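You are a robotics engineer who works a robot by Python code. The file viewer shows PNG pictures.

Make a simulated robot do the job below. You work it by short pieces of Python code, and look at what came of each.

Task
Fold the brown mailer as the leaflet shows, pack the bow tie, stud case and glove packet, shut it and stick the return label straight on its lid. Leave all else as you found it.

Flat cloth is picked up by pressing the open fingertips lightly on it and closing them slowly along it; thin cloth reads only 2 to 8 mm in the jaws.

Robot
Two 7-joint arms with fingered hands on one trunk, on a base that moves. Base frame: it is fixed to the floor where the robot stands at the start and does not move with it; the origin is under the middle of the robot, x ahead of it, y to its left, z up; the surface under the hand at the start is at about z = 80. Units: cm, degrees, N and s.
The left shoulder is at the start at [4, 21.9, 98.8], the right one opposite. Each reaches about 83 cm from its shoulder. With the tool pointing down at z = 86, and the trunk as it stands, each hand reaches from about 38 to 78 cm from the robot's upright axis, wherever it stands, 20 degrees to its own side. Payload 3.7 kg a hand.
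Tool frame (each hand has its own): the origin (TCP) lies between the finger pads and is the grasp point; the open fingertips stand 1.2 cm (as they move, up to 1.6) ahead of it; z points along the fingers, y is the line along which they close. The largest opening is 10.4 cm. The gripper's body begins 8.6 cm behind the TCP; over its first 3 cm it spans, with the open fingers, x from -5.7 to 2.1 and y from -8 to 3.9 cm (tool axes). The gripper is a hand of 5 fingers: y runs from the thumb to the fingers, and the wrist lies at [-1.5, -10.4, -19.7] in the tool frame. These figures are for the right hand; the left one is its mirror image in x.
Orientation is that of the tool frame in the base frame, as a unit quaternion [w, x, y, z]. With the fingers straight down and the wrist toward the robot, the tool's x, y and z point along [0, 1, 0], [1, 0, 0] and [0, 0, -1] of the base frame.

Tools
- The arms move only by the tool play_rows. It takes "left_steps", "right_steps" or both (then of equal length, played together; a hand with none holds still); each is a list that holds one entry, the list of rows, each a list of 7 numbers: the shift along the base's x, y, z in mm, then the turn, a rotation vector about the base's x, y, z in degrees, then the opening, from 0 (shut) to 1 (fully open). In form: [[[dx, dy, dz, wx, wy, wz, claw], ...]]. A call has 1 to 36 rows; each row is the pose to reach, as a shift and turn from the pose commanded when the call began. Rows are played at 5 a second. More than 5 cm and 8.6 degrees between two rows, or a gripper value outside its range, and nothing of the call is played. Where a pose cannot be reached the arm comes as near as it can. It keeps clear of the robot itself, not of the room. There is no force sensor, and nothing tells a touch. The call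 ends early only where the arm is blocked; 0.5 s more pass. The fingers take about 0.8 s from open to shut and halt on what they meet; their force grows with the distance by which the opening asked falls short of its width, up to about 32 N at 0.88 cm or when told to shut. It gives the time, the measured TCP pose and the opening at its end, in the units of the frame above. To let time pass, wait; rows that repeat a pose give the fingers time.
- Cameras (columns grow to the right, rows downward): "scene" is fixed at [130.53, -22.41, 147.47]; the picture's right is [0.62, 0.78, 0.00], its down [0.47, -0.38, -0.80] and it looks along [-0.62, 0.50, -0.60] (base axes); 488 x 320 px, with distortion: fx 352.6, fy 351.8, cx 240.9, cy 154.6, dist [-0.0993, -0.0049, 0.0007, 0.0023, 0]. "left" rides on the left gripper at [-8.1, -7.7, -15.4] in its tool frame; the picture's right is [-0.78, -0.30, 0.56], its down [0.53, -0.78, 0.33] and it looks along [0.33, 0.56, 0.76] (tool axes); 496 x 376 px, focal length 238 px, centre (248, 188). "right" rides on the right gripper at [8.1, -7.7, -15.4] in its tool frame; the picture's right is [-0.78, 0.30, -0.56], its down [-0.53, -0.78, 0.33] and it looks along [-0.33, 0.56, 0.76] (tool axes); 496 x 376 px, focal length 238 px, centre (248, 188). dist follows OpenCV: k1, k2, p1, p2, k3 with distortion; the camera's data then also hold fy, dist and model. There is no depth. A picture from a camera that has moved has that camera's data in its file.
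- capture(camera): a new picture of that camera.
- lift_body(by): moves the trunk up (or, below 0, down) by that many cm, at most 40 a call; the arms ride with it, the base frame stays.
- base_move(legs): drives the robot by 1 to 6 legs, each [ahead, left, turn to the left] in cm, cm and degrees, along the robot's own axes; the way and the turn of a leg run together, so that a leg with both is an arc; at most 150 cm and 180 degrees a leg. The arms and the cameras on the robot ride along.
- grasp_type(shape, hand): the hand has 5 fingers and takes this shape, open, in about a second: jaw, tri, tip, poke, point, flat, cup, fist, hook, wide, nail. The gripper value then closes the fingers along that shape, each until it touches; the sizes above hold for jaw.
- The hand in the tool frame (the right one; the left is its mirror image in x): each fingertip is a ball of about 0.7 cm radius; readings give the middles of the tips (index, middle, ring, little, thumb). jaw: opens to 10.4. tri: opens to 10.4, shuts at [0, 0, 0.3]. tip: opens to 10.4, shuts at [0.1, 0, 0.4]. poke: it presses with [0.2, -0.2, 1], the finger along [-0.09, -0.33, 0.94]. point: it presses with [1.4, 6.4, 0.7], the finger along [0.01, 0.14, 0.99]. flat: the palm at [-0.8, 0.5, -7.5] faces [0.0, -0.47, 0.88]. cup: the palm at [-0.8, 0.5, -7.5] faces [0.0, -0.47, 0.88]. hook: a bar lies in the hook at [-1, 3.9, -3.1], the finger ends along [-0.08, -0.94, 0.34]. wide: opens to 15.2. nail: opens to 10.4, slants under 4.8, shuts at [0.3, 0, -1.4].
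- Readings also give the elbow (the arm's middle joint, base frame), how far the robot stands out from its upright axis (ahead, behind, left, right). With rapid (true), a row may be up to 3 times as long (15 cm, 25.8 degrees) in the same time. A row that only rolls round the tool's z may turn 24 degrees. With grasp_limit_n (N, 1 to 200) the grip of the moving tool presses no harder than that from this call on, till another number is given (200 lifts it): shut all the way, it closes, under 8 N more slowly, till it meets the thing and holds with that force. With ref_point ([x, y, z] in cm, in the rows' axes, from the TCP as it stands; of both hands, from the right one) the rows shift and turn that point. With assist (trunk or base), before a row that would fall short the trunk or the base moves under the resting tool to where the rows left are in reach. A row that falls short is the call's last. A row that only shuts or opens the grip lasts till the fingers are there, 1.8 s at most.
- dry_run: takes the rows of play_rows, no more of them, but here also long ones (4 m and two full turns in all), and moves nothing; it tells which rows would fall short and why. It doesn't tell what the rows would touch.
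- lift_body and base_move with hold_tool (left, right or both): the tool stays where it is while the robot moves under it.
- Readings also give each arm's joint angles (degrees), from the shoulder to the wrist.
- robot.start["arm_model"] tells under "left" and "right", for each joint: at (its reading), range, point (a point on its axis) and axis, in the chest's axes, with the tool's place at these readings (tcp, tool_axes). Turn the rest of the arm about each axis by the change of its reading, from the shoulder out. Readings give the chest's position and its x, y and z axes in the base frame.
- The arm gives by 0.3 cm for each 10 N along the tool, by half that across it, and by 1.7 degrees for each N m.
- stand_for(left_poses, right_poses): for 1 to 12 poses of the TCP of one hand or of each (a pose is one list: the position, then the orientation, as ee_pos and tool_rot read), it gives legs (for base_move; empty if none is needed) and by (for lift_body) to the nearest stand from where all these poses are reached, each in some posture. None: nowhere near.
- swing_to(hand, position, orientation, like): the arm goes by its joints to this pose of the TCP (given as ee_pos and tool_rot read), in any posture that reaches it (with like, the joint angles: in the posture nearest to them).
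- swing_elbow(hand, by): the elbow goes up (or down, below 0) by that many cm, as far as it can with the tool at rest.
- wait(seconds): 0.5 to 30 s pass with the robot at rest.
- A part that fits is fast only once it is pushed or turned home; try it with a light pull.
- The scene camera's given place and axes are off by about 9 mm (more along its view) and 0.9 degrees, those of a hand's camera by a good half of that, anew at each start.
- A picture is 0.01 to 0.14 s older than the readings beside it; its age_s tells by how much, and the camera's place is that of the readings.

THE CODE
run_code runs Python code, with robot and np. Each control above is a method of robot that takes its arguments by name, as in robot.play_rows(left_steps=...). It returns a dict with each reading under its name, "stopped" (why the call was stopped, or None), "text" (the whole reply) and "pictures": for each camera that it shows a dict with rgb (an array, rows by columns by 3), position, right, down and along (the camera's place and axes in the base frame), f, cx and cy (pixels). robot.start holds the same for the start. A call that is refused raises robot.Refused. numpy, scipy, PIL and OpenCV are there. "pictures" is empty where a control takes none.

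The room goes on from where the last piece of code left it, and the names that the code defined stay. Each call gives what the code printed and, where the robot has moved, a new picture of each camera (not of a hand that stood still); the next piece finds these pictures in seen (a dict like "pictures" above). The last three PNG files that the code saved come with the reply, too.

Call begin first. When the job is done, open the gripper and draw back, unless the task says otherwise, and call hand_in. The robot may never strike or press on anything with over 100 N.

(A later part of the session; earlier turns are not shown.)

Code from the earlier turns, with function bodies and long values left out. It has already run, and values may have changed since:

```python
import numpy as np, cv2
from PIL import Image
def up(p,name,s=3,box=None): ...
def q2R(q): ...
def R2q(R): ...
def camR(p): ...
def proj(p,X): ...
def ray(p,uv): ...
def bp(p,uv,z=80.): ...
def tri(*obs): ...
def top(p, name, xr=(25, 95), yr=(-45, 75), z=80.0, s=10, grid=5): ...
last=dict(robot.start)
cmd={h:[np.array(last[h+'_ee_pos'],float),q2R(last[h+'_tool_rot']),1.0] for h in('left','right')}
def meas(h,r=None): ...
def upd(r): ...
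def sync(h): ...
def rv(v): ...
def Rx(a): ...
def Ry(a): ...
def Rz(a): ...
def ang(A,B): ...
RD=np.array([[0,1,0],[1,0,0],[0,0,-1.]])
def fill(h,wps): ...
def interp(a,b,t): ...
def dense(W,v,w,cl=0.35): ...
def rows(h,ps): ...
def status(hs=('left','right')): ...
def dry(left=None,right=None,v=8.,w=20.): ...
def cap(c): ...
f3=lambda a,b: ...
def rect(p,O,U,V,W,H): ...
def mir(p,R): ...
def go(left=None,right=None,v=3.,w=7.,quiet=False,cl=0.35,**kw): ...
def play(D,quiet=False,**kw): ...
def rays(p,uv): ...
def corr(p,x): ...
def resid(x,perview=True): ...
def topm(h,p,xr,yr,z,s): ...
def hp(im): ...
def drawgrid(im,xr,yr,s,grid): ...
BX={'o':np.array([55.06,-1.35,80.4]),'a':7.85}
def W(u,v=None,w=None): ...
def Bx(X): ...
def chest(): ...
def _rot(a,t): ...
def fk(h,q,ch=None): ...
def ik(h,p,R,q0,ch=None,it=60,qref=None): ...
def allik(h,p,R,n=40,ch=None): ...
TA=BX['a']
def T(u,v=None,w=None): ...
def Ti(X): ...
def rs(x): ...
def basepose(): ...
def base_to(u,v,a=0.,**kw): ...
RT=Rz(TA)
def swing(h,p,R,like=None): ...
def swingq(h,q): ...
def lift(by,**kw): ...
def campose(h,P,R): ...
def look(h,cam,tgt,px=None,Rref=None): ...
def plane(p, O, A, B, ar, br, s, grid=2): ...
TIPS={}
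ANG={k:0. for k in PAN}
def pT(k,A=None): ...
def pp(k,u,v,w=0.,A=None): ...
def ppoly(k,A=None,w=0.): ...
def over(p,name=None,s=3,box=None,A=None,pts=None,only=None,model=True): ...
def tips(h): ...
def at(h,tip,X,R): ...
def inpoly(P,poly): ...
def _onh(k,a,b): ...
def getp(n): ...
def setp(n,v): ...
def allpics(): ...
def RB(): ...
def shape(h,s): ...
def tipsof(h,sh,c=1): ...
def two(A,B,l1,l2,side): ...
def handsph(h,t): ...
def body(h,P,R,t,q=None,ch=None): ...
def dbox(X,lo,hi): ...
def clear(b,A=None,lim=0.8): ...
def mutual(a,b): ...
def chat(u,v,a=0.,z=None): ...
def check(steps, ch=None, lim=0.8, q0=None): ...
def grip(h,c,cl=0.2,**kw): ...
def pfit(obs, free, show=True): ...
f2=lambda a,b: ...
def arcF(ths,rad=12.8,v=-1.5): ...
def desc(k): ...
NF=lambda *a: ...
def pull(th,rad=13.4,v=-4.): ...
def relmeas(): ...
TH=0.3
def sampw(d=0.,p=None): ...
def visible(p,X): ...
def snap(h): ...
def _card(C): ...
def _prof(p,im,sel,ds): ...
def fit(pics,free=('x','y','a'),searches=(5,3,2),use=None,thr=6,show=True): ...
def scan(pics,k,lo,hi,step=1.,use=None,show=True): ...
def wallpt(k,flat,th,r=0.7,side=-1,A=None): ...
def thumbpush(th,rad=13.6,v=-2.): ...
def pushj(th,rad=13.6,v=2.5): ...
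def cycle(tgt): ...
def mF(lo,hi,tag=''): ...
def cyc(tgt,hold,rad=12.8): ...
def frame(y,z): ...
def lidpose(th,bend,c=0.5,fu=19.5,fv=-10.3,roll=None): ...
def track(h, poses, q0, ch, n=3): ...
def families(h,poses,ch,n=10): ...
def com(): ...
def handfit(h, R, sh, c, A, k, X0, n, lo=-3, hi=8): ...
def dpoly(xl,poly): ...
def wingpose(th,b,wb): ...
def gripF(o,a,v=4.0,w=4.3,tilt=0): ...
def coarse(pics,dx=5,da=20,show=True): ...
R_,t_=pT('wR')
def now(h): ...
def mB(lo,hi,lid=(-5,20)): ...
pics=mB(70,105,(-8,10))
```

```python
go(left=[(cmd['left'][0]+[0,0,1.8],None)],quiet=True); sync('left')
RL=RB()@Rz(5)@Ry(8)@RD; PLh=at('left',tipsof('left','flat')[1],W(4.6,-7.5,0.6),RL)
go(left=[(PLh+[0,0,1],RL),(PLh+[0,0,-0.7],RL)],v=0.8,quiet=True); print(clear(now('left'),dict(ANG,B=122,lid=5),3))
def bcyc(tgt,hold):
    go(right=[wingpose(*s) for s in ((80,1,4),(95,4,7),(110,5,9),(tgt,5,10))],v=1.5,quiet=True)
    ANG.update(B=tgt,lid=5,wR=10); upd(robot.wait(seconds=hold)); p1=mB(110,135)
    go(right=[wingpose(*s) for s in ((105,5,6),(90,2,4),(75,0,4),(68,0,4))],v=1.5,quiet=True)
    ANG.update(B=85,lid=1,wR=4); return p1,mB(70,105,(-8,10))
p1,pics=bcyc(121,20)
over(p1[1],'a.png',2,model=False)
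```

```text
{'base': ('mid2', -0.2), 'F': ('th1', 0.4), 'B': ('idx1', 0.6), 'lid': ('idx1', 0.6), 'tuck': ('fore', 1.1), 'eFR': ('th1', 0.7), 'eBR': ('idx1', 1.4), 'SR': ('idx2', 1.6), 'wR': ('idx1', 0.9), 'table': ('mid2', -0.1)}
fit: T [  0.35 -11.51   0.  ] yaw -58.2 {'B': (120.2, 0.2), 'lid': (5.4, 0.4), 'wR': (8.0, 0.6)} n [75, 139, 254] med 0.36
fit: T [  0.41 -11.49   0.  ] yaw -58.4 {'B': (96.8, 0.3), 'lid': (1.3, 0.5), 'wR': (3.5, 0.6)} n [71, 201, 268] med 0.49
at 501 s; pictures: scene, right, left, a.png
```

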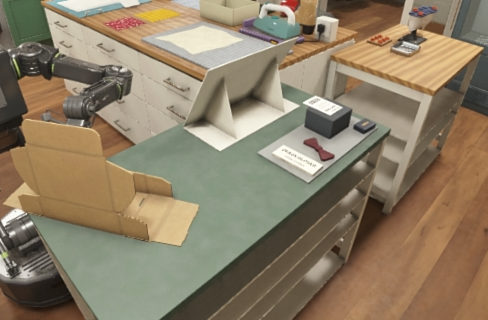

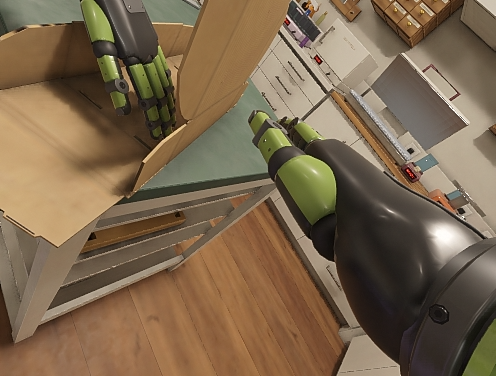

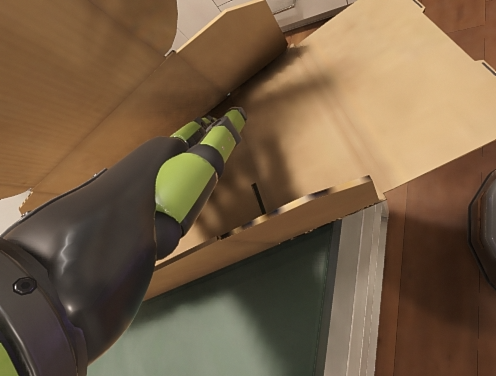

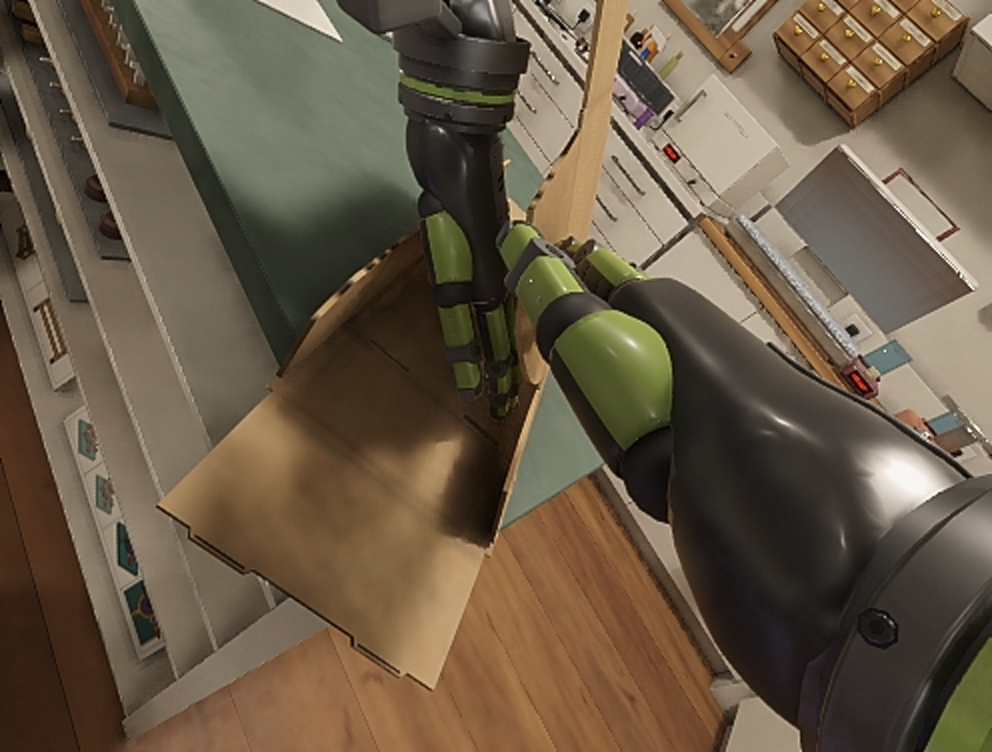

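```python
for s_ in (10,30):
    upd(robot.wait(seconds=s_)); pics=mB(85,105,(-5,8)); scan(pics,'F',80,98,0.5)
```

```text
fit: T [  0.4  -11.49   0.  ] yaw -58.4 {'B': (96.9, 0.3), 'lid': (1.2, 0.5), 'wR': (3.1, 0.6)} n [69, 208, 268] med 0.45
scan F 89.5 per cam [89.  89.  90.5] contrast 1.4
fit: T [  0.37 -11.5    0.  ] yaw -58.4 {'B': (96.6, 0.3), 'lid': (1.6, 0.5), 'wR': (5.1, 0.6)} n [68, 204, 268] med 0.46
scan F 89.5 per cam [89.5 88.  90.5] contrast 1.5
at 541 s; pictures: scene
```

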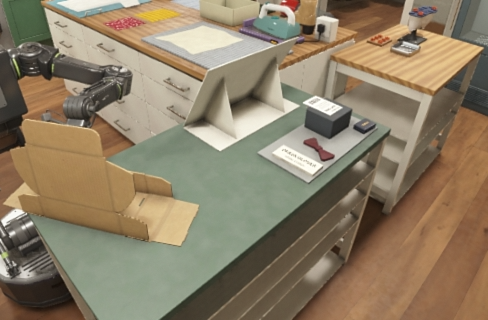

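```python
ANG.update(B=96.7,lid=1.3,wR=4,F=89.3)
def wingin(th,b=0,wb=0):
    A=dict(ANG); A.update(B=th,lid=b,wR=wb)
    R=RB()@Rz(92)@Ry(-16)@RD; t=tipsof('right','flat')
    X0=at('right',t[2],pp('wR',24.5,-13.5,0,A),R); n=RB()@pT('wR',A)[0]@[0,0,1.]
    return handfit('right',R,'flat',1,A,'wR',X0,n),R
Pa,Ra=wingin(101,1,4); out=RB()@[0,-7,0]
for P,R in ((cmd['right'][0]+out,cmd['right'][1]),(Pa+out,Ra),(Pa,Ra)):
    b=body('right',P,R,last['right_fingertips']); print(clear(b,lim=2),mutual(now('left'),b))
go(right=[(cmd['right'][0]+out,None),(Pa+out,Ra),(Pa,Ra)],v=2.5,quiet=True)
def rcyc(tgt):
    go(right=[wingin(t,-2,0) for t in (90,tgt)],v=1.2,quiet=True); pa=allpics()
    go(right=[wingin(90),wingin(101,1,4)],v=1.5,quiet=True); pb=allpics()
    ANG.update(B=tgt,lid=-2,wR=0); fit(pa,('B','lid','wR'),searches=(8,5,3,2))
    ANG.update(B=90,lid=1,wR=3); return mB(80,100,(-6,6))
pics=rcyc(79)
```

```text
{} ('idx1', 'idx2', 17.1)
{} ('cam', 'idx2', 4.2)
{'wR': ('lit2', 1.1)} ('cam', 'th2', 1.3)
fit: T [  0.37 -11.5    0.  ] yaw -58.4 {'B': (78.5, 0.5), 'lid': (-1.1, 0.7), 'wR': (5.1, 1.2)} n [91, 228, 251] med 0.50
fit: T [  0.51 -11.52   0.  ] yaw -58.8 {'B': (84.9, 0.7), 'lid': (-3.4, 1.0), 'wR': (1.9, 1.5)} n [84, 127, 269] med 0.48
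at 549 s; pictures: scene, right
```

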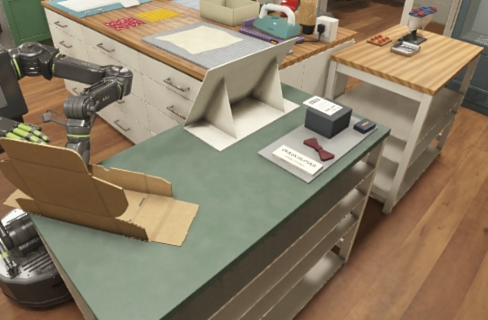

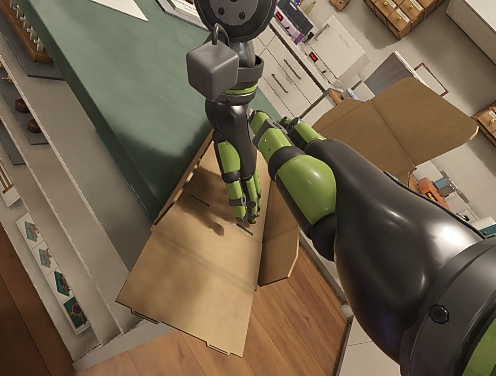

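```python
P2,R2=wingpose(76,0,3)
go(right=[(cmd['right'][0]+out,None),(P2+out,R2),(P2,R2)],v=2.5,quiet=True)
ANG.update(B=83,lid=0); pics=mB(75,95,(-6,6))
for tgt in (88,91,94):
    go(right=[wingpose(tgt,0,3)],v=1,quiet=True); go(right=[wingpose(80,0,3)],v=1,quiet=True)
    pics=mB(80,100,(-6,6))
    if ANG['B']>87.5: break
over(pics[1],'a.png',2)
```

```text
fit: T [  0.43 -11.53   0.  ] yaw -58.7 {'B': (83.1, 0.3), 'lid': (-0.8, 0.4), 'wR': (3.3, 0.3)} n [96, 263, 267] med 0.32
fit: T [  0.41 -11.48   0.  ] yaw -58.6 {'B': (89.9, 0.5), 'lid': (-1.5, 0.7), 'wR': (0.6, 0.5)} n [76, 239, 273] med 0.50
at 555 s; pictures: scene, right, a.png
```

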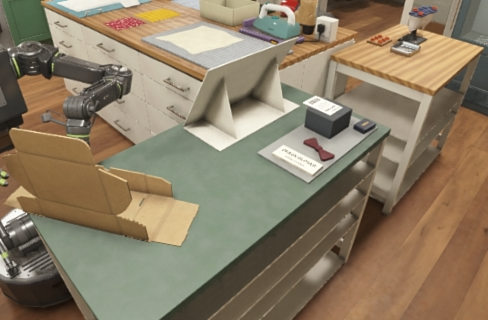

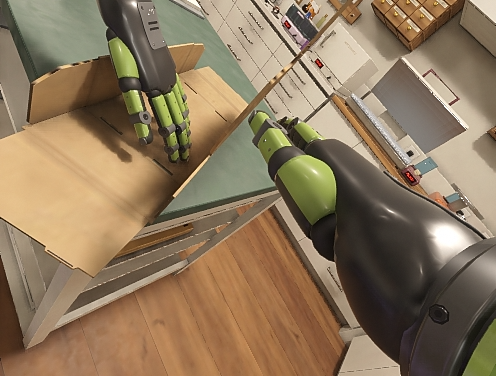

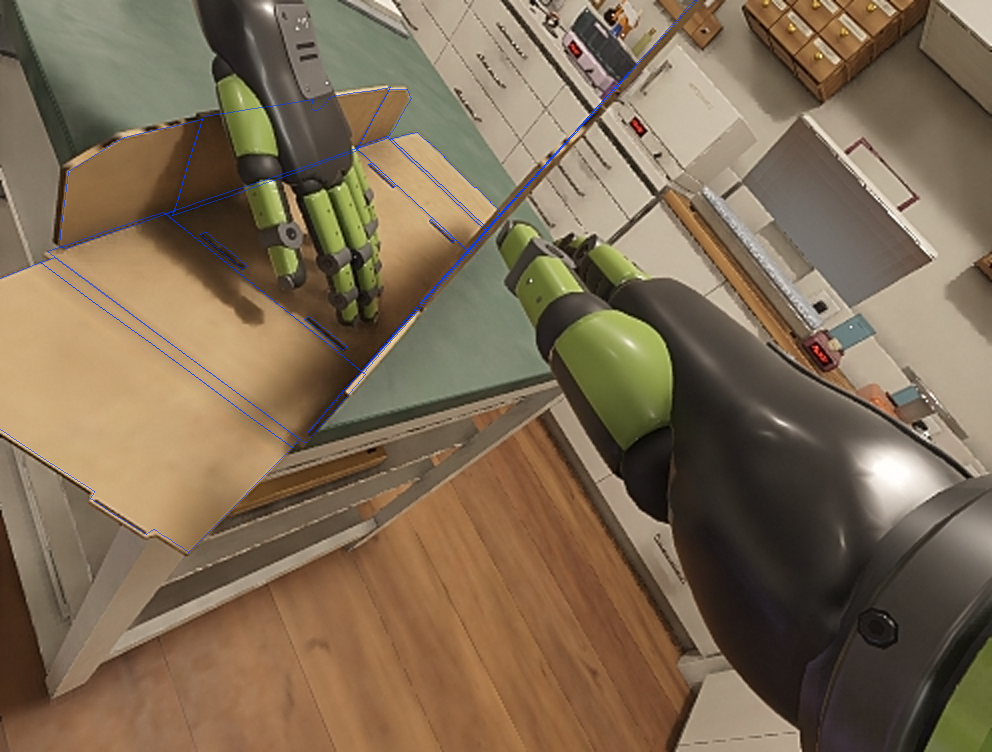

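```python
ANG.update(B=89.5,lid=-1,wR=2)
go(left=[(cmd['left'][0]+RB()@[-2,0,4],None),(cmd['left'][0]+RB()@[-7,3,14],None)],right=[(cmd['right'][0]+RB()@[0,-10,0],None)]*2,quiet=True); sync('left')
shape('left','jaw'); shape('right','point'); grip('left',0.85); print(last['right_fingertips'],last['left_fingertips'])
TIPS['point',1]=np.array(last['right_fingertips'])
def earpose(h,k,al,head,tilt=-25,hgt=3.0,rad=5.3):
    g=1 if k[2]=='L' else -1; fb=1 if k[1]=='B' else -1
    A=dict(ANG); A[k]=al; R=RB()@Rz(head)@Ry(tilt)@RD
    X0=at(h,tipsof(h,'point')[0],pp(k,fb*(7.5+hgt),g*(11.45+rad),-TH,A),R); n=RB()@pT(k,A)[0]@[0,0,-1.]
    return handfit(h,R,'point',1,A,k,X0,n,hi=4),R
RL=RB()@Rz(0)@Ry(-1)@RD; PLh=W(-0.2,2.5,1.08)
for k,heads in(('eBR',(110,105,95,85,75)),('eFR',(70,75,85,95,105))):
    print(k); check([{'left':(PLh,RL,'jaw',0.85),'right':(*earpose('right',k,al,hd),'point',1),'A':{k:al}} for al,hd in zip((0,30,60,95,128),heads)],lim=1.2)
```

```text
[[1.42, 6.2, -0.05], [-0.95, -0.68, -5.73], [-2.53, -0.94, -6.22], [-3.68, -1.01, -6.67], [1.84, 3.11, -2.71]] [[-0.65, 4.35, 0.48], [1.13, 5.0, 0.41], [2.79, 5.23, 0.04], [4.39, 5.04, -1.57], [0.03, -3.86, 0.48]]
eBR
0 {'eBR': 0}  L [73, 25, -53, 56, 82, -73, -37] {'base': ('mid2', 0.1), 'F': ('th1', 0.9), 'B': ('mid1', 0.4), 'lid': ('mid1', 1.1), 'table': ('mid2', 0.3)} R [53, 52, -60, 114, 64, -36, 6] {'eBR': ('idx2', 0.0)} M('idx1', 'idx2', 17.2)
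1 {'eBR': 30}  L [73, 25, -53, 56, 82, -73, -37] {'base': ('mid2', 0.1), 'F': ('th1', 0.9), 'B': ('mid1', 0.4), 'lid': ('mid1', 1.1), 'table': ('mid2', 0.3)} R [49, 47, -59, 120, 45, -43, 24] {'eBR': ('idx2', 0.0)} M('idx2', 'idx2', 16.6)
2 {'eBR': 60}  L [73, 25, -53, 56, 82, -73, -37] {'base': ('mid2', 0.1), 'F': ('th1', 0.9), 'B': ('mid1', 0.4), 'lid': ('mid1', 1.1), 'table': ('mid2', 0.3)} R [46, 38, -58, 124, 25, -58, 40] {'eBR': ('idx2', 0.0)} M('idx2', 'idx2', 15.1)
3 {'eBR': 95}  L [73, 25, -53, 56, 82, -73, -37] {'base': ('mid2', 0.1), 'F': ('th1', 0.9), 'B': ('mid1', 0.4), 'lid': ('mid1', 1.1), 'table': ('mid2', 0.3)} R [49, 27, -63, 121, 12, -71, 51] {'eBR': ('idx2', 0.0)} M('idx2', 'idx2', 12.4)
4 {'eBR': 128}  L [73, 25, -53, 56, 82, -73, -37] {'base': ('mid2', 0.1), 'F': ('th1', 0.9), 'B': ('mid1', 0.4), 'lid': ('mid1', 1.1), 'table': ('mid2', 0.3)} R [53, 20, -67, 114, 5, -80, 60] {'eBR': ('idx2', 0.0)} M('idx2', 'idx2', 9.3)
eFR
0 {'eFR': 0}  L [73, 25, -53, 56, 82, -73, -37] {'base': ('mid2', 0.1), 'F': ('th1', 0.9), 'B': ('mid1', 0.4), 'lid': ('mid1', 1.1), 'table': ('mid2', 0.3)} R [53, 4, -83, 124, -7, -109, 74] {'eFR': ('idx2', -0.0)} M('upper', 'cam', 8.3)
1 {'eFR': 30}  L [73, 25, -53, 56, 82, -73, -37] {'base': ('mid2', 0.1), 'F': ('th1', 0.9), 'B': ('mid1', 0.4), 'lid': ('mid1', 1.1), 'table': ('mid2', 0.3)} R [50, 13, -77, 128, -5, -99, 67] {'eFR': ('idx2', 0.0)} M('upper', 'cam', 12.2)
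2 {'eFR': 60}  L [73, 25, -53, 56, 82, -73, -37] {'base': ('mid2', 0.1), 'F': ('th1', 0.9), 'B': ('mid1', 0.4), 'lid': ('mid1', 1.1), 'table': ('mid2', 0.3)} R [48, 22, -68, 128, 5, -81, 56] {'eFR': ('idx2', 0.0)} M('cam', 'idx1', 12.1)
3 {'eFR': 95}  L [73, 25, -53, 56, 82, -73, -37] {'base': ('mid2', 0.1), 'F': ('th1', 0.9), 'B': ('mid1', 0.4), 'lid': ('mid1', 1.1), 'table': ('mid2', 0.3)} R [49, 26, -63, 120, 18, -64, 44] {'eFR': ('idx2', 0.0)} M('cam', 'idx1', 10.9)
4 {'eFR': 128}  L [73, 25, -53, 56, 82, -73, -37] {'base': ('mid2', 0.1), 'F': ('th1', 0.9), 'B': ('mid1', 0.4), 'lid': ('mid1', 1.1), 'table': ('mid2', 0.3)} R [54, 26, -63, 110, 33, -51, 31] {'eFR': ('idx2', 0.0), 'wR': ('palm', 1.0)} M('cam', 'idx1', 9.3)
at 562 s; pictures: scene, right, left
```

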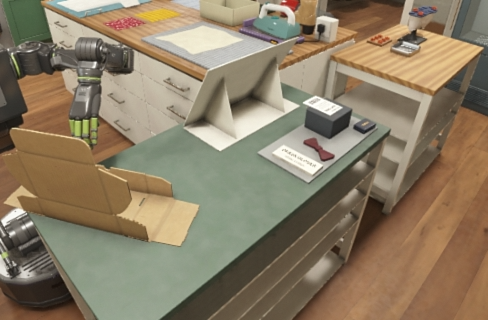

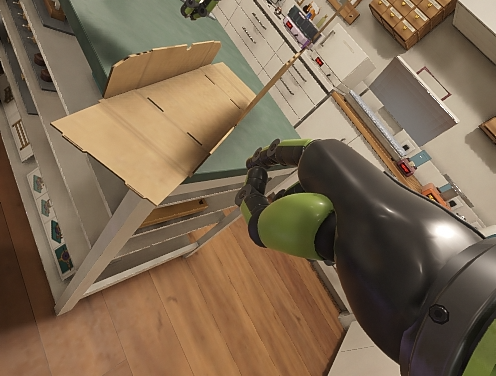

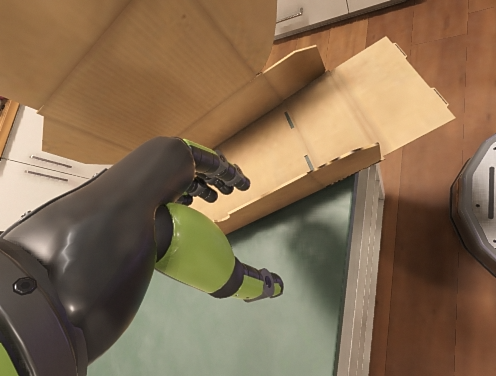

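```python
grip('left',0.72); pics=allpics(); fit(pics,('x','y','a','B','F','lid'))
RL=RB()@Ry(-0.5)@RD; PLh=W(-0.7,2.5,1.1)
go(left=[(PLh+[0,0,14],RL)],quiet=True); print(last['left_fingertips'],clear(body('left',PLh,RL,last['left_fingertips']),lim=2))
go(left=[(PLh+[0,0,1.2],RL)],v=2.5,quiet=True); go(left=[(PLh+[0,0,-0.5],RL)],v=0.6); print(Bx(tips('left')).round(1).tolist())
def earseq(h,k,als):
    g=1 if k[2]=='L' else -1
    hd=lambda al:-g*np.interp(al,(0,30,60,95,128),(108,105,95,85,75) if k[1]=='B' else (78,80,85,95,100))
    return [earpose(h,k,al,hd(al)) for al in als]
def foldear(h,k,tgt=128,hold=2,start=0):
    g=1 if k[2]=='L' else -1; s=earseq(h,k,[start-12])[0]; out=RB()@[0,g*6,0]
    go(**{h:[(s[0]+out+[0,0,3],s[1]),(s[0]+out,s[1]),s]},v=2.5,quiet=True)
    go(**{h:earseq(h,k,list(range(start,tgt-8,15))+[tgt])},v=1.2,quiet=True)
    upd(robot.wait(seconds=hold)); pa=allpics()
    s=earseq(h,k,[105,80]); go(**{h:s+[(s[-1][0]+out+[0,0,1],s[-1][1])]},v=1.5,quiet=True); pb=allpics()
    ANG[k]=tgt; fit(pa,use=NF(k),show=False); scan(pa,k,100,140,2); 
    ANG[k]=90; fit(pb,use=NF(k),show=False); scan(pb,k,60,115,2); fit(pb,('x','y','a',k,k[1]),searches=(3,2)); return pa,pb
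pa,pb=foldear('right','eBR')
Image.fromarray(np.hstack([over(pa[0],None,3,(246,0,496,250)),over(pb[0],None,3,(246,0,496,250))])).save('a.png')
```

```text
fit: T [  0.35 -11.55   0.  ] yaw -59.1 {'B': (89.4, 0.3), 'F': (88.9, 0.4), 'lid': (-0.6, 0.5)} n [154, 301, 265] med 0.31
[[-0.62, 4.41, 0.36], [1.11, 4.41, 0.45], [2.82, 4.52, 0.05], [4.26, 4.62, -1.36], [-0.02, -4.51, 0.34]] {'base': ('mid2', 0.0), 'F': ('th1', 0.9), 'B': ('mid1', 1.1), 'lid': ('mid1', 1.8), 'table': ('mid2', 0.2)}
left pos [ 58.36 -10.78  81.29] err [-0.13 -0.15  0.29] rot err 1.0 gap 7.31 J [74.9, 26.9, -59.7, 57.6, 86.7, -70.2, -36.5] elb [24.7, 5.24, 95.79]
[[3.7, 1.7, 0.6], [3.8, 3.4, 0.5], [3.9, 5.1, 0.9], [4.0, 6.5, 2.4], [-5.2, 2.4, 0.6]]
scan eBR 130.0 per cam [130. 126. 140.] contrast 2.6
scan eBR 96.0 per cam [96. 88. 60.] contrast 2.0
fit: T [  0.37 -11.21   0.  ] yaw -59.0 {'eBR': (96.3, 0.3), 'B': (90.3, 0.1)} n [58, 205, 244] med 0.50
at 579 s; pictures: scene, right, left, a.png
```

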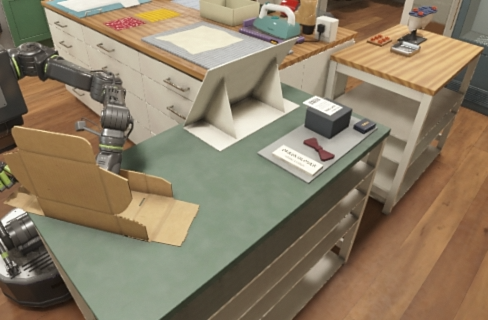

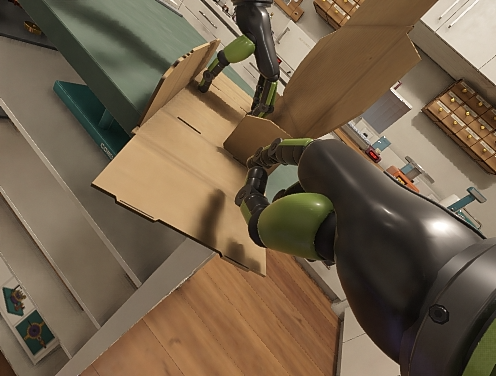

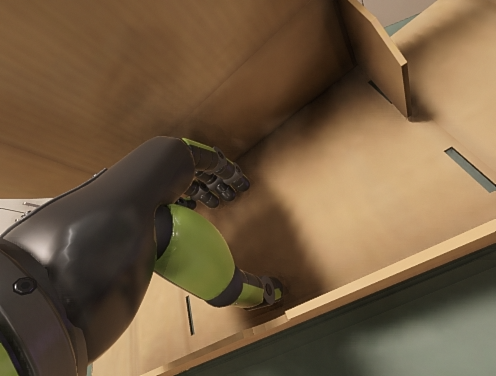

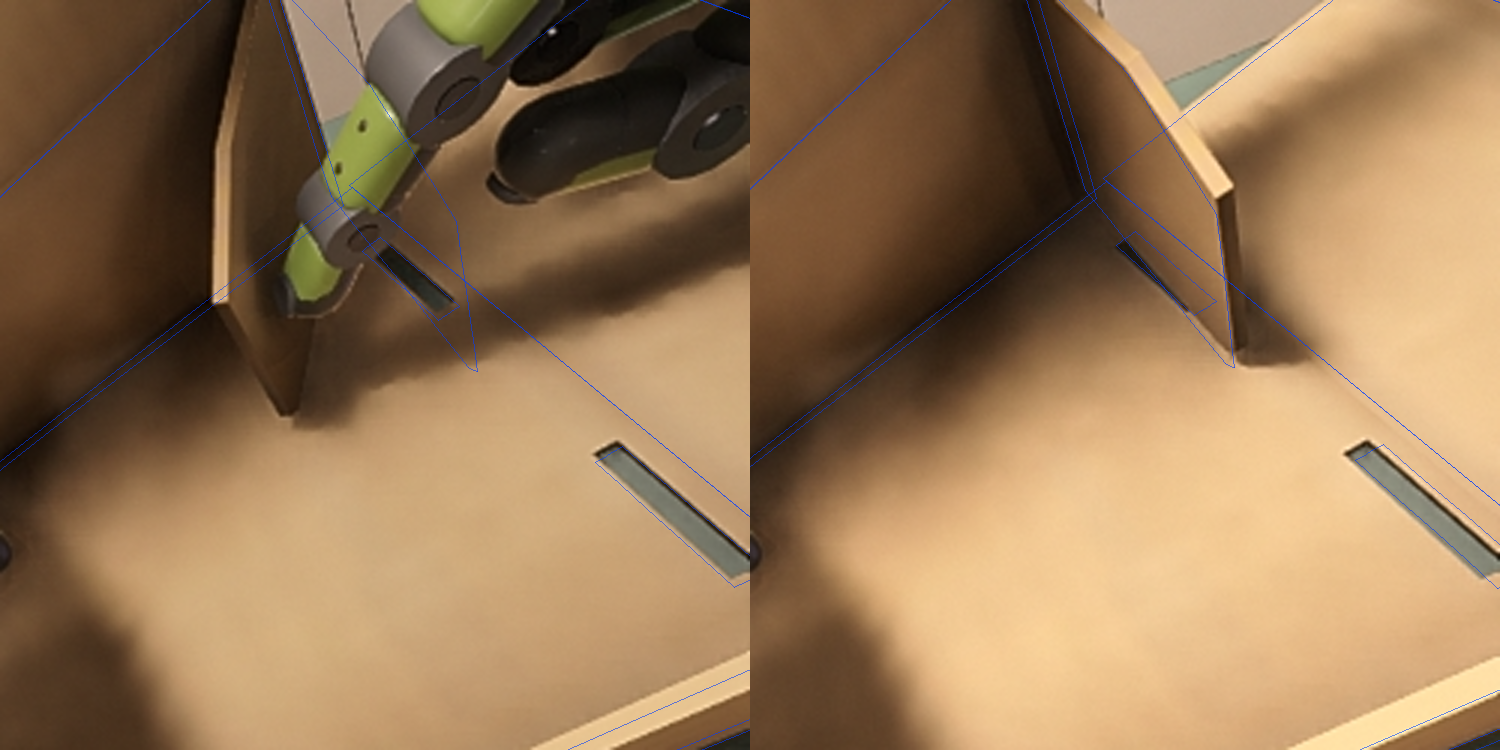

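```python
ANG['eBR']=95
s=earseq('right','eFR',[-12])[0]
go(right=[(cmd['right'][0]+RB()@[0,-5,3],None),(s[0]+RB()@[0,-8,5],s[1])],quiet=True)
pa,pb=foldear('right','eFR',126)
over(pb[0],'a.png',2)
```

```text
NOTE {'right hand out of reach, approached as far as the arm can': 'row 2 (row 2: joint 4 at its end (1 is at the shoulder); short by 1.8 cm and 0.0 degrees)'}
STOPPED None chunk 0 of 7
right pos [ 37.23 -33.06  83.78] err [ 1.04  1.26 -0.86] rot err 0.3 gap 9.61 J [59.0, 46.4, -71.8, 143.8, 18.5, -72.6, 63.9] elb [27.01, -73.58, 91.04]
NOTE {'right hand out of reach, approached as far as the arm can': 'row 1 (row 1: joint 4 at its end (1 is at the shoulder); short by 1.2 cm and 1.0 degrees)'}
STOPPED None chunk 0 of 11
right pos [ 36.78 -31.95  83.73] err [ 0.93 -0.65 -0.01] rot err 0.9 gap 9.61 J [59.0, 42.9, -72.5, 143.8, 17.3, -77.1, 64.9] elb [27.99, -72.02, 90.05]
scan eFR 100.0 per cam [100. 110. 100.] contrast 1.9
scan eFR 100.0 per cam [100. 102.  60.] contrast 1.9
fit: T [  0.5  -11.32   0.  ] yaw -59.0 {'eFR': (99.9, 0.5), 'F': (86.8, 0.2)} n [52, 205, 241] med 0.40
at 591 s; pictures: scene, right, a.png
```

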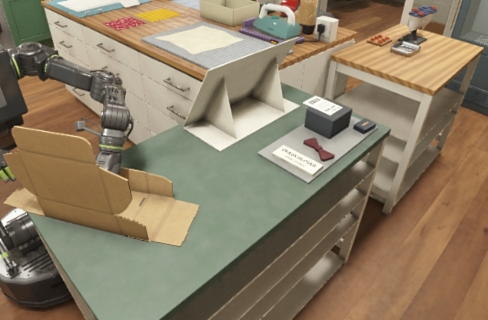

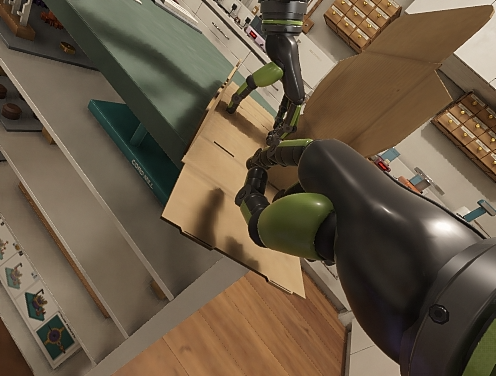

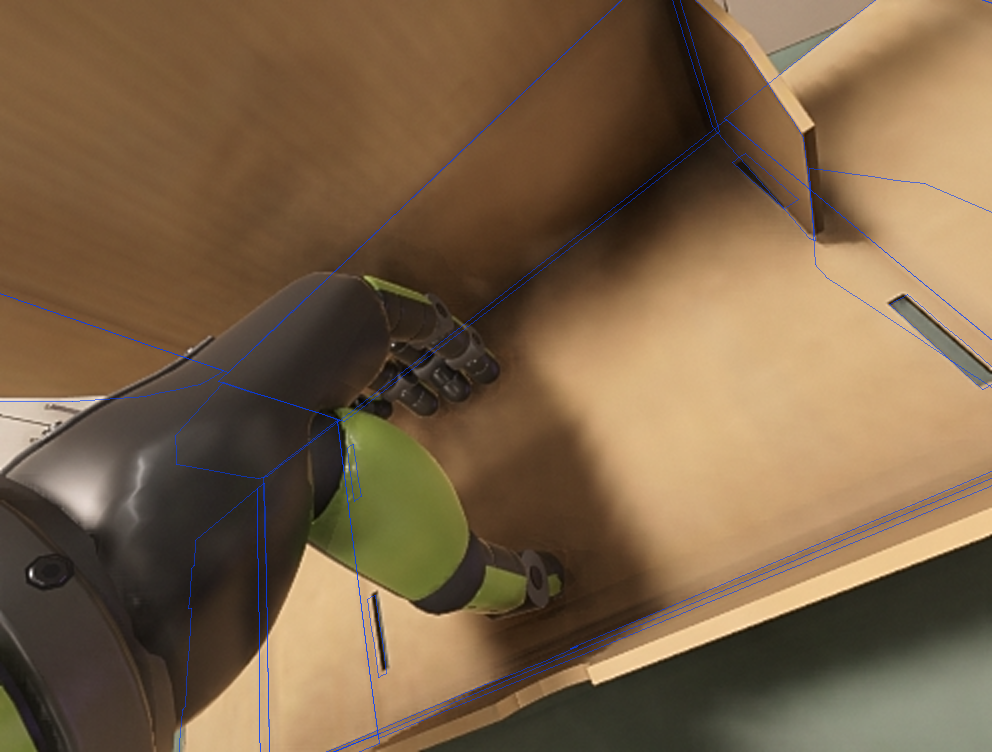

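```python
ANG['eFR']=0; ANG['F']=88.5
_play=play
def play(D,quiet=False,**kw):
    if not _play(D,quiet,**kw): raise RuntimeError('move fell short or was stopped')
    return True
def foldear(h,k,tgt=128,hold=2,start=0):
    g=1 if k[2]=='L' else -1; s=earseq(h,k,[start-14])[0]; out=RB()@[0,g*5,0]
    if k[1]=='B': go(**{h:[(s[0]+out+[0,0,3],s[1]),(s[0]+out,s[1]),s]},v=2.5,quiet=True)
    else: go(**{h:[(s[0]+[0,0,9],s[1]),s]},v=2.5,quiet=True)
    go(**{h:earseq(h,k,list(range(start,tgt-8,15))+[tgt])},v=1.2,quiet=True)
    upd(robot.wait(seconds=hold)); pa=allpics()
    s=earseq(h,k,[105,80]); go(**{h:s+[(s[-1][0]+out*0.6+[0,0,2],s[-1][1])]},v=1.5,quiet=True); pb=allpics()
    ANG[k]=tgt; fit(pa,use=NF(k),show=False); scan(pa,k,100,140,2); 
    ANG[k]=90; fit(pb,use=NF(k),show=False); scan(pb,k,60,115,2); fit(pb,('x','y','a',k,k[1]),searches=(3,2)); return pa,pb
go(right=[(cmd['right'][0]+[0,0,9],None)],quiet=True)
pa,pb=foldear('right','eFR',126)
over(pb[0],'a.png',2)
```

```text
scan eFR 126.0 per cam [126. 128. 100.] contrast 2.4
scan eFR 94.0 per cam [94. 96. 60.] contrast 2.3
fit: T [  0.48 -11.34   0.  ] yaw -59.0 {'eFR': (93.9, 0.3), 'F': (87.4, 0.2)} n [68, 204, 245] med 0.43
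at 603 s; pictures: scene, right, a.png
```

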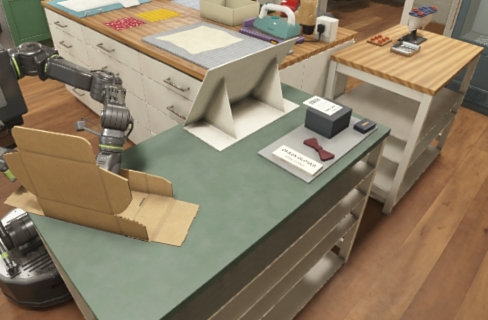

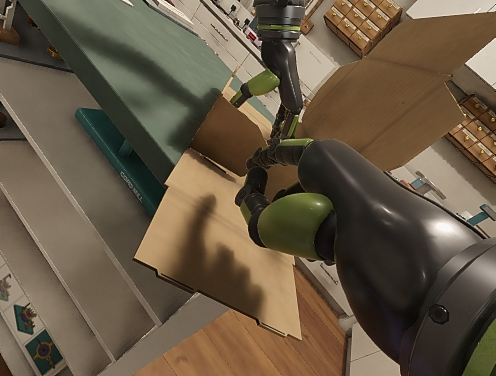

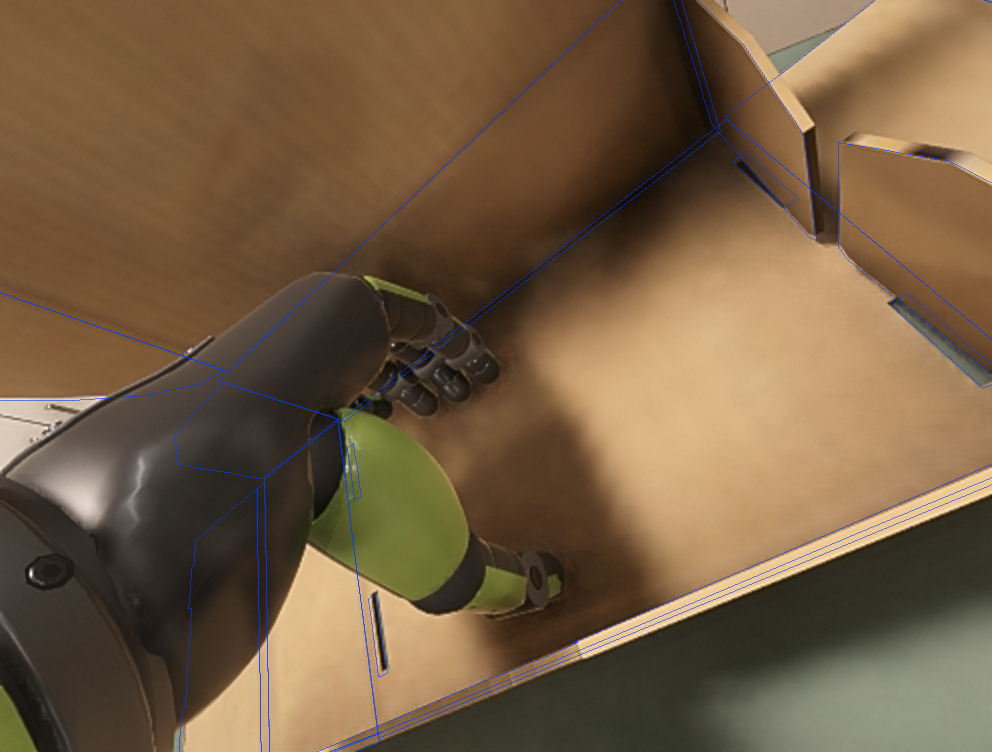

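```python
def gripF(o,a,v,w=4.3,tilt=0): return o+Rz(a)@[-7.6,v,w], Rz(a)@Ry(tilt)@RD
def locate(dx=3,da=12,free=('x','y','a')):
    pics=allpics(); coarse(pics[2:],dx,da,show=False); fit(pics,free); return pics
def turnbox(h,o1,a1,v,lagc=0.,release=True,w=4.3):
    o0,a0=BX['o'].copy(),BX['a']; g0=gripF(o0,a0,v,w)
    go(**{h:[(g0[0]+[0,0,9],g0[1],0.4)]},quiet=True); go(**{h:[g0]},v=2,quiet=True)
    grip(h,0,cl=0.08,grasp_limit_n=25); print('gap',last[h+'_finger_gap'])
    n=int(max(abs(a1-a0)/6,np.linalg.norm(o1-o0)/2))+1
    path=[gripF(o0+(o1-o0)*t,a0+(a1-a0)*t,v,w) for t in np.linspace(0,1,n+1)[1:]]
    path=[(P,Rz(lagc*(i+1)/n)@R) for i,(P,R) in enumerate(path)]
    go(**{h:path},v=1,w=3.5,quiet=True)
    BX['o'],BX['a']=np.array(o1,float),a1
    if release:
        grip(h,0.4,cl=0.1); go(**{h:[(cmd[h][0]+[0,0,9],None)]},quiet=True)
    return locate(4,15)
go(right=[(cmd['right'][0]+[0,0,8],None),(T(-24,-50,22),RT@Rz(20)@Ry(-15)@RD)],left=[(cmd['left'][0]+[0,0,12],None),(cmd['left'][0]+RB()@[-7,0,12],None)],quiet=True); sync('left')
shape('right','jaw')
pics=turnbox('left',T(0,-11,0),TA+0,4.0,lagc=5)
over(pics[2],'a.png',3,(0,60,250,320))
```

```text
gap 0.74
fit: T [  0.49 -10.31   0.  ] yaw 6.6 {} n [130, 195, 216] med 0.46
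at 622 s; pictures: scene, right, left, a.png
```

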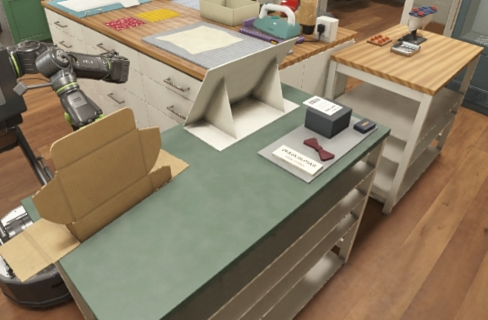

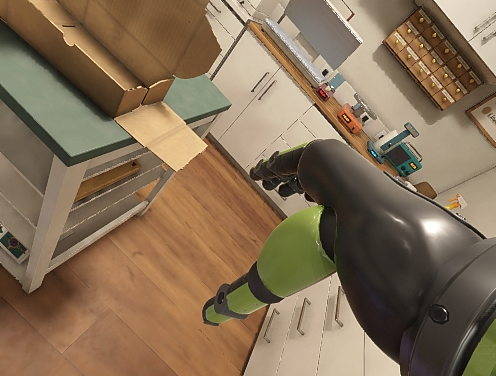

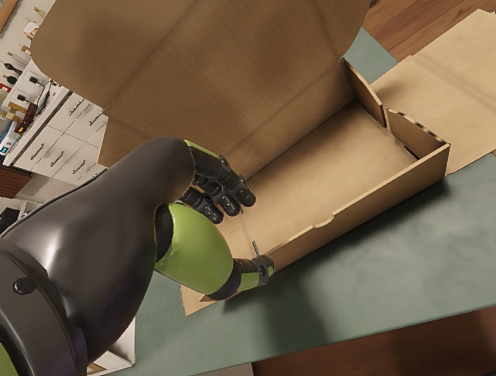

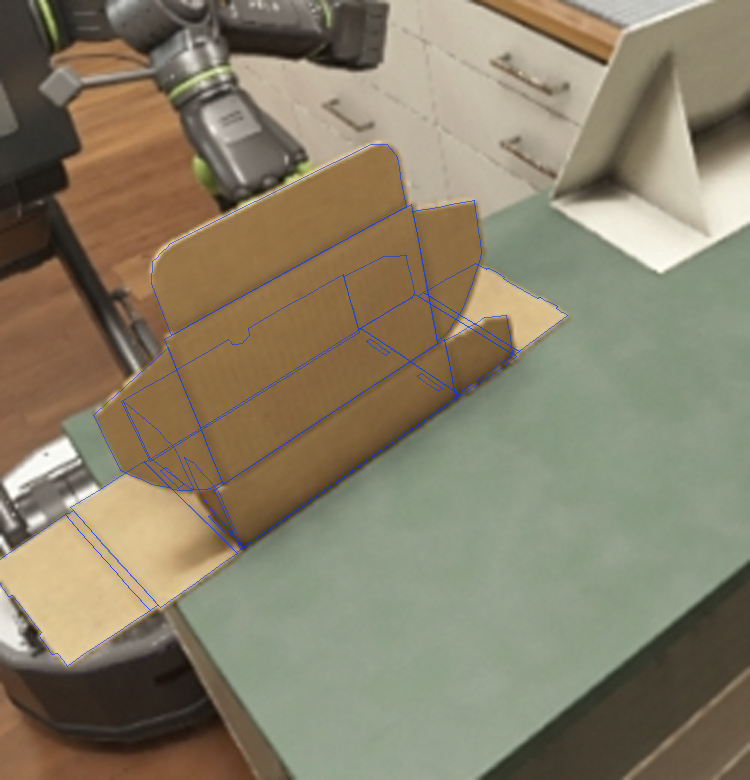

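```python
go(left=[(cmd['left'][0]+[0,0,6],None),(T(-22,-6,24),RT@Rz(-20)@Ry(-15)@RD)],quiet=True)
go(right=[(T(-22,-42,24),RT@Rz(20)@Ry(-15)@RD)],quiet=True)
base_to(-63,-4)
pics=locate(2,6,('x','y','a','F','B'))
pics=turnbox('right',T(0,-13,0),TA+57,-4.0,lagc=6)
over(pics[2],'a.png',3,(0,60,250,320))
```

```text
base [-63.8  -3.8   0. ] 0.2 None {}
fit: T [  0.55 -10.23   0.  ] yaw 6.6 {'F': (85.2, 0.4), 'B': (91.1, 0.2)} n [295, 260, 218] med 0.42
gap 0.83
fit: T [  1.13 -12.96   0.  ] yaw 50.2 {} n [278, 172, 316] med 0.51
at 647 s; pictures: scene, right, left, a.png
```

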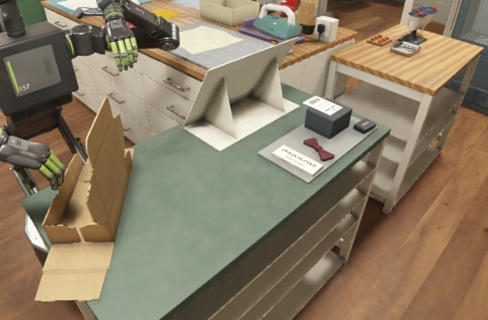

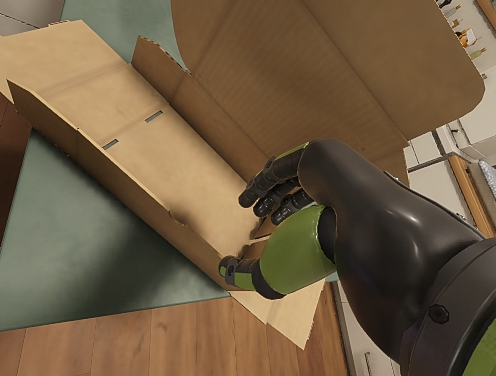

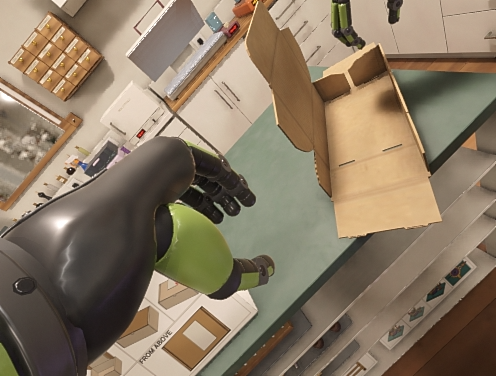

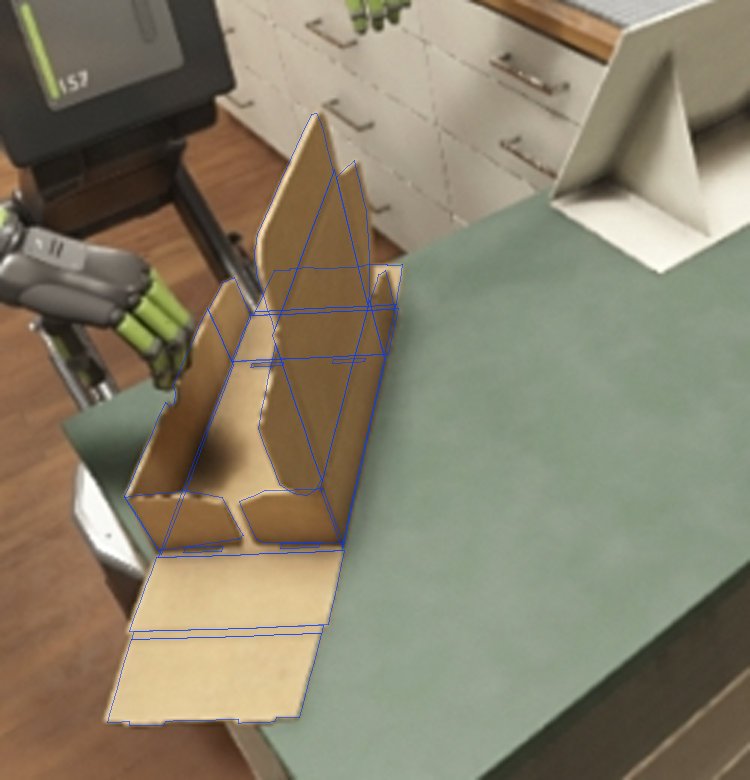

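```python
fit(pics,('x','y','a','F','B','lid','eFR','eBR'))
shape('left','point'); grip('right',0.72); print(last['left_fingertips'],last['right_fingertips'])
TIPS['point',1]=np.array(last['left_fingertips'])*[-1,1,1]
RH=RB()@Ry(-0.5)@RD; PH=W(-0.7,-2.5,1.1)
for k in('eBL','eFL'):
    als=(-14,30,60,95,128); print(k); check([{'right':(PH,RH,'jaw',0.72),'left':(*s,'point',1),'A':{k:max(al,0)}} for al,s in zip(als,earseq('left',k,als))],lim=1.2)
```

```text
fit: T [  1.07 -13.08   0.  ] yaw 50.0 {'F': (89.1, 0.3), 'B': (89.4, 0.4), 'lid': (0.8, 0.6), 'eFR': (96.6, 0.8), 'eBR': (94.4, 0.6)} n [300, 188, 310] med 0.46
[[-1.38, 6.15, -0.07], [1.01, -0.67, -5.84], [2.53, -0.98, -6.33], [3.69, -0.99, -6.65], [-1.84, 3.17, -2.7]] [[0.6, 4.42, 0.41], [-1.09, 4.44, 0.39], [-2.8, 4.39, 0.03], [-4.3, 4.69, -1.37], [-0.03, -4.49, 0.37]]
eBL
0 {'eBL': 0}  L [46, 43, -40, 91, 92, -51, -37] {} R [74, 21, -57, 54, 77, -68, -25] {'base': ('mid2', 0.1), 'F': ('th1', 0.6), 'B': ('mid1', 1.0), 'table': ('mid2', 0.3)} M('idx2', 'idx1', 17.2)
1 {'eBL': 30}  L [49, 48, -51, 102, 84, -40, -20] {'eBL': ('idx2', 0.0)} R [74, 21, -57, 54, 77, -68, -25] {'base': ('mid2', 0.1), 'F': ('th1', 0.6), 'B': ('mid1', 1.0), 'table': ('mid2', 0.3)} M('idx2', 'idx1', 16.7)
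2 {'eBL': 60}  L [52, 48, -60, 111, 53, -38, 16] {'eBL': ('idx2', 0.0)} R [74, 21, -57, 54, 77, -68, -25] {'base': ('mid2', 0.1), 'F': ('th1', 0.6), 'B': ('mid1', 1.0), 'table': ('mid2', 0.3)} M('idx2', 'idx2', 15.1)
3 {'eBL': 95}  L [49, 38, -57, 114, 32, -51, 34] {'eBL': ('idx2', 0.0)} R [74, 21, -57, 54, 77, -68, -25] {'base': ('mid2', 0.1), 'F': ('th1', 0.6), 'B': ('mid1', 1.0), 'table': ('mid2', 0.3)} M('idx2', 'idx2', 12.2)
4 {'eBL': 128}  L [50, 30, -59, 111, 19, -61, 46] {'eBL': ('idx2', 0.0)} R [74, 21, -57, 54, 77, -68, -25] {'base': ('mid2', 0.1), 'F': ('th1', 0.6), 'B': ('mid1', 1.0), 'table': ('mid2', 0.3)} M('idx2', 'idx2', 9.2)
eFL
0 {'eFL': 0}  L [44, 26, -67, 133, 4, -80, 55] {} R [74, 21, -57, 54, 77, -68, -25] {'base': ('mid2', 0.1), 'F': ('th1', 0.6), 'B': ('mid1', 1.0), 'table': ('mid2', 0.3)} M('idx1', 'cam', 12.3)
1 {'eFL': 30}  L [43, 34, -61, 131, 13, -70, 49] {'eFL': ('idx2', 0.0)} R [74, 21, -57, 54, 77, -68, -25] {'base': ('mid2', 0.1), 'F': ('th1', 0.6), 'B': ('mid1', 1.0), 'table': ('mid2', 0.3)} M('idx1', 'cam', 12.7)
2 {'eFL': 60}  L [45, 37, -58, 125, 23, -59, 42] {'eFL': ('idx2', 0.0)} R [74, 21, -57, 54, 77, -68, -25] {'base': ('mid2', 0.1), 'F': ('th1', 0.6), 'B': ('mid1', 1.0), 'table': ('mid2', 0.3)} M('idx1', 'cam', 12.2)
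3 {'eFL': 95}  L [52, 38, -60, 113, 41, -45, 25] {'eFL': ('idx2', 0.0)} R [74, 21, -57, 54, 77, -68, -25] {'base': ('mid2', 0.1), 'F': ('th1', 0.6), 'B': ('mid1', 1.0), 'table': ('mid2', 0.3)} M('idx1', 'cam', 11.0)
4 {'eFL': 128}  L [57, 35, -63, 104, 51, -41, 16] {'eFL': ('idx2', 0.0)} R [74, 21, -57, 54, 77, -68, -25] {'base': ('mid2', 0.1), 'F': ('th1', 0.6), 'B': ('mid1', 1.0), 'table': ('mid2', 0.3)} M('idx1', 'cam', 9.4)
at 651 s; pictures: scene, right, left
```

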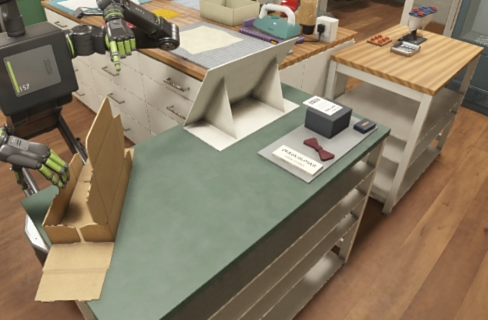

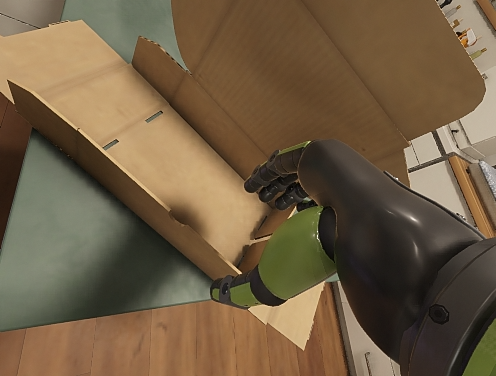

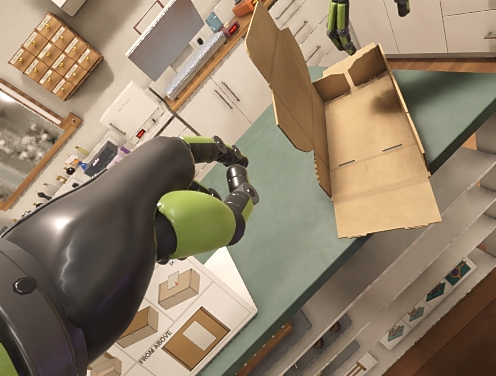

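```python
def earseq(h,k,als):
    g=1 if k[2]=='L' else -1
    hd=lambda al:-g*np.interp(al,(0,30,60,95,128),(96,96,92,85,75) if k[1]=='B' else (80,82,88,95,100))
    return [earpose(h,k,al,hd(al)) for al in als]
def hiq(h,P,R): return ik(h,P,R,last[h+'_joint angles'],qref=[90,55,-82,100,70,-50,20])[0]
s=earseq('left','eBL',[-14])[0]; worst=9
for P in (s[0],s[0]+RB()@[0,5,3]):
    c=clear(body('left',P,s[1],last['left_fingertips'],hiq('left',P,s[1])),lim=12); print({k:c.get(k) for k in('LEAFLET','counter')}); worst=min(worst,c.get('LEAFLET',(0,9))[1])
if worst>1.5:
    go(right=[(PH+[0,0,14],RH)],quiet=True); go(right=[(PH+[0,0,1.2],RH)],v=2.5,quiet=True); go(right=[(PH+[0,0,-0.5],RH)],v=0.6)
    pa,pb=foldear('left','eBL',126); over(pb[1],'a.png',2)
```

```text
{'LEAFLET': ('wrist', 6.2), 'counter': ('upper', 4.8)}
{'LEAFLET': ('palm', 7.0), 'counter': ('upper', 5.1)}
right pos [ 59.9  -16.2   81.41] err [ 0.25 -0.11  0.41] rot err 0.3 gap 7.66 J [79.4, 22.6, -70.5, 53.0, 87.8, -61.4, -25.3] elb [30.43, -41.33, 98.9]
scan eBL 130.0 per cam [126. 130. 100.] contrast 2.3
scan eBL 94.0 per cam [86. 94. 60.] contrast 2.5
fit: T [  1.11 -13.26   0.  ] yaw 50.6 {'eBL': (94.4, 0.2), 'B': (89.9, 0.1)} n [199, 53, 270] med 0.49
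at 667 s; pictures: scene, right, left, a.png
```

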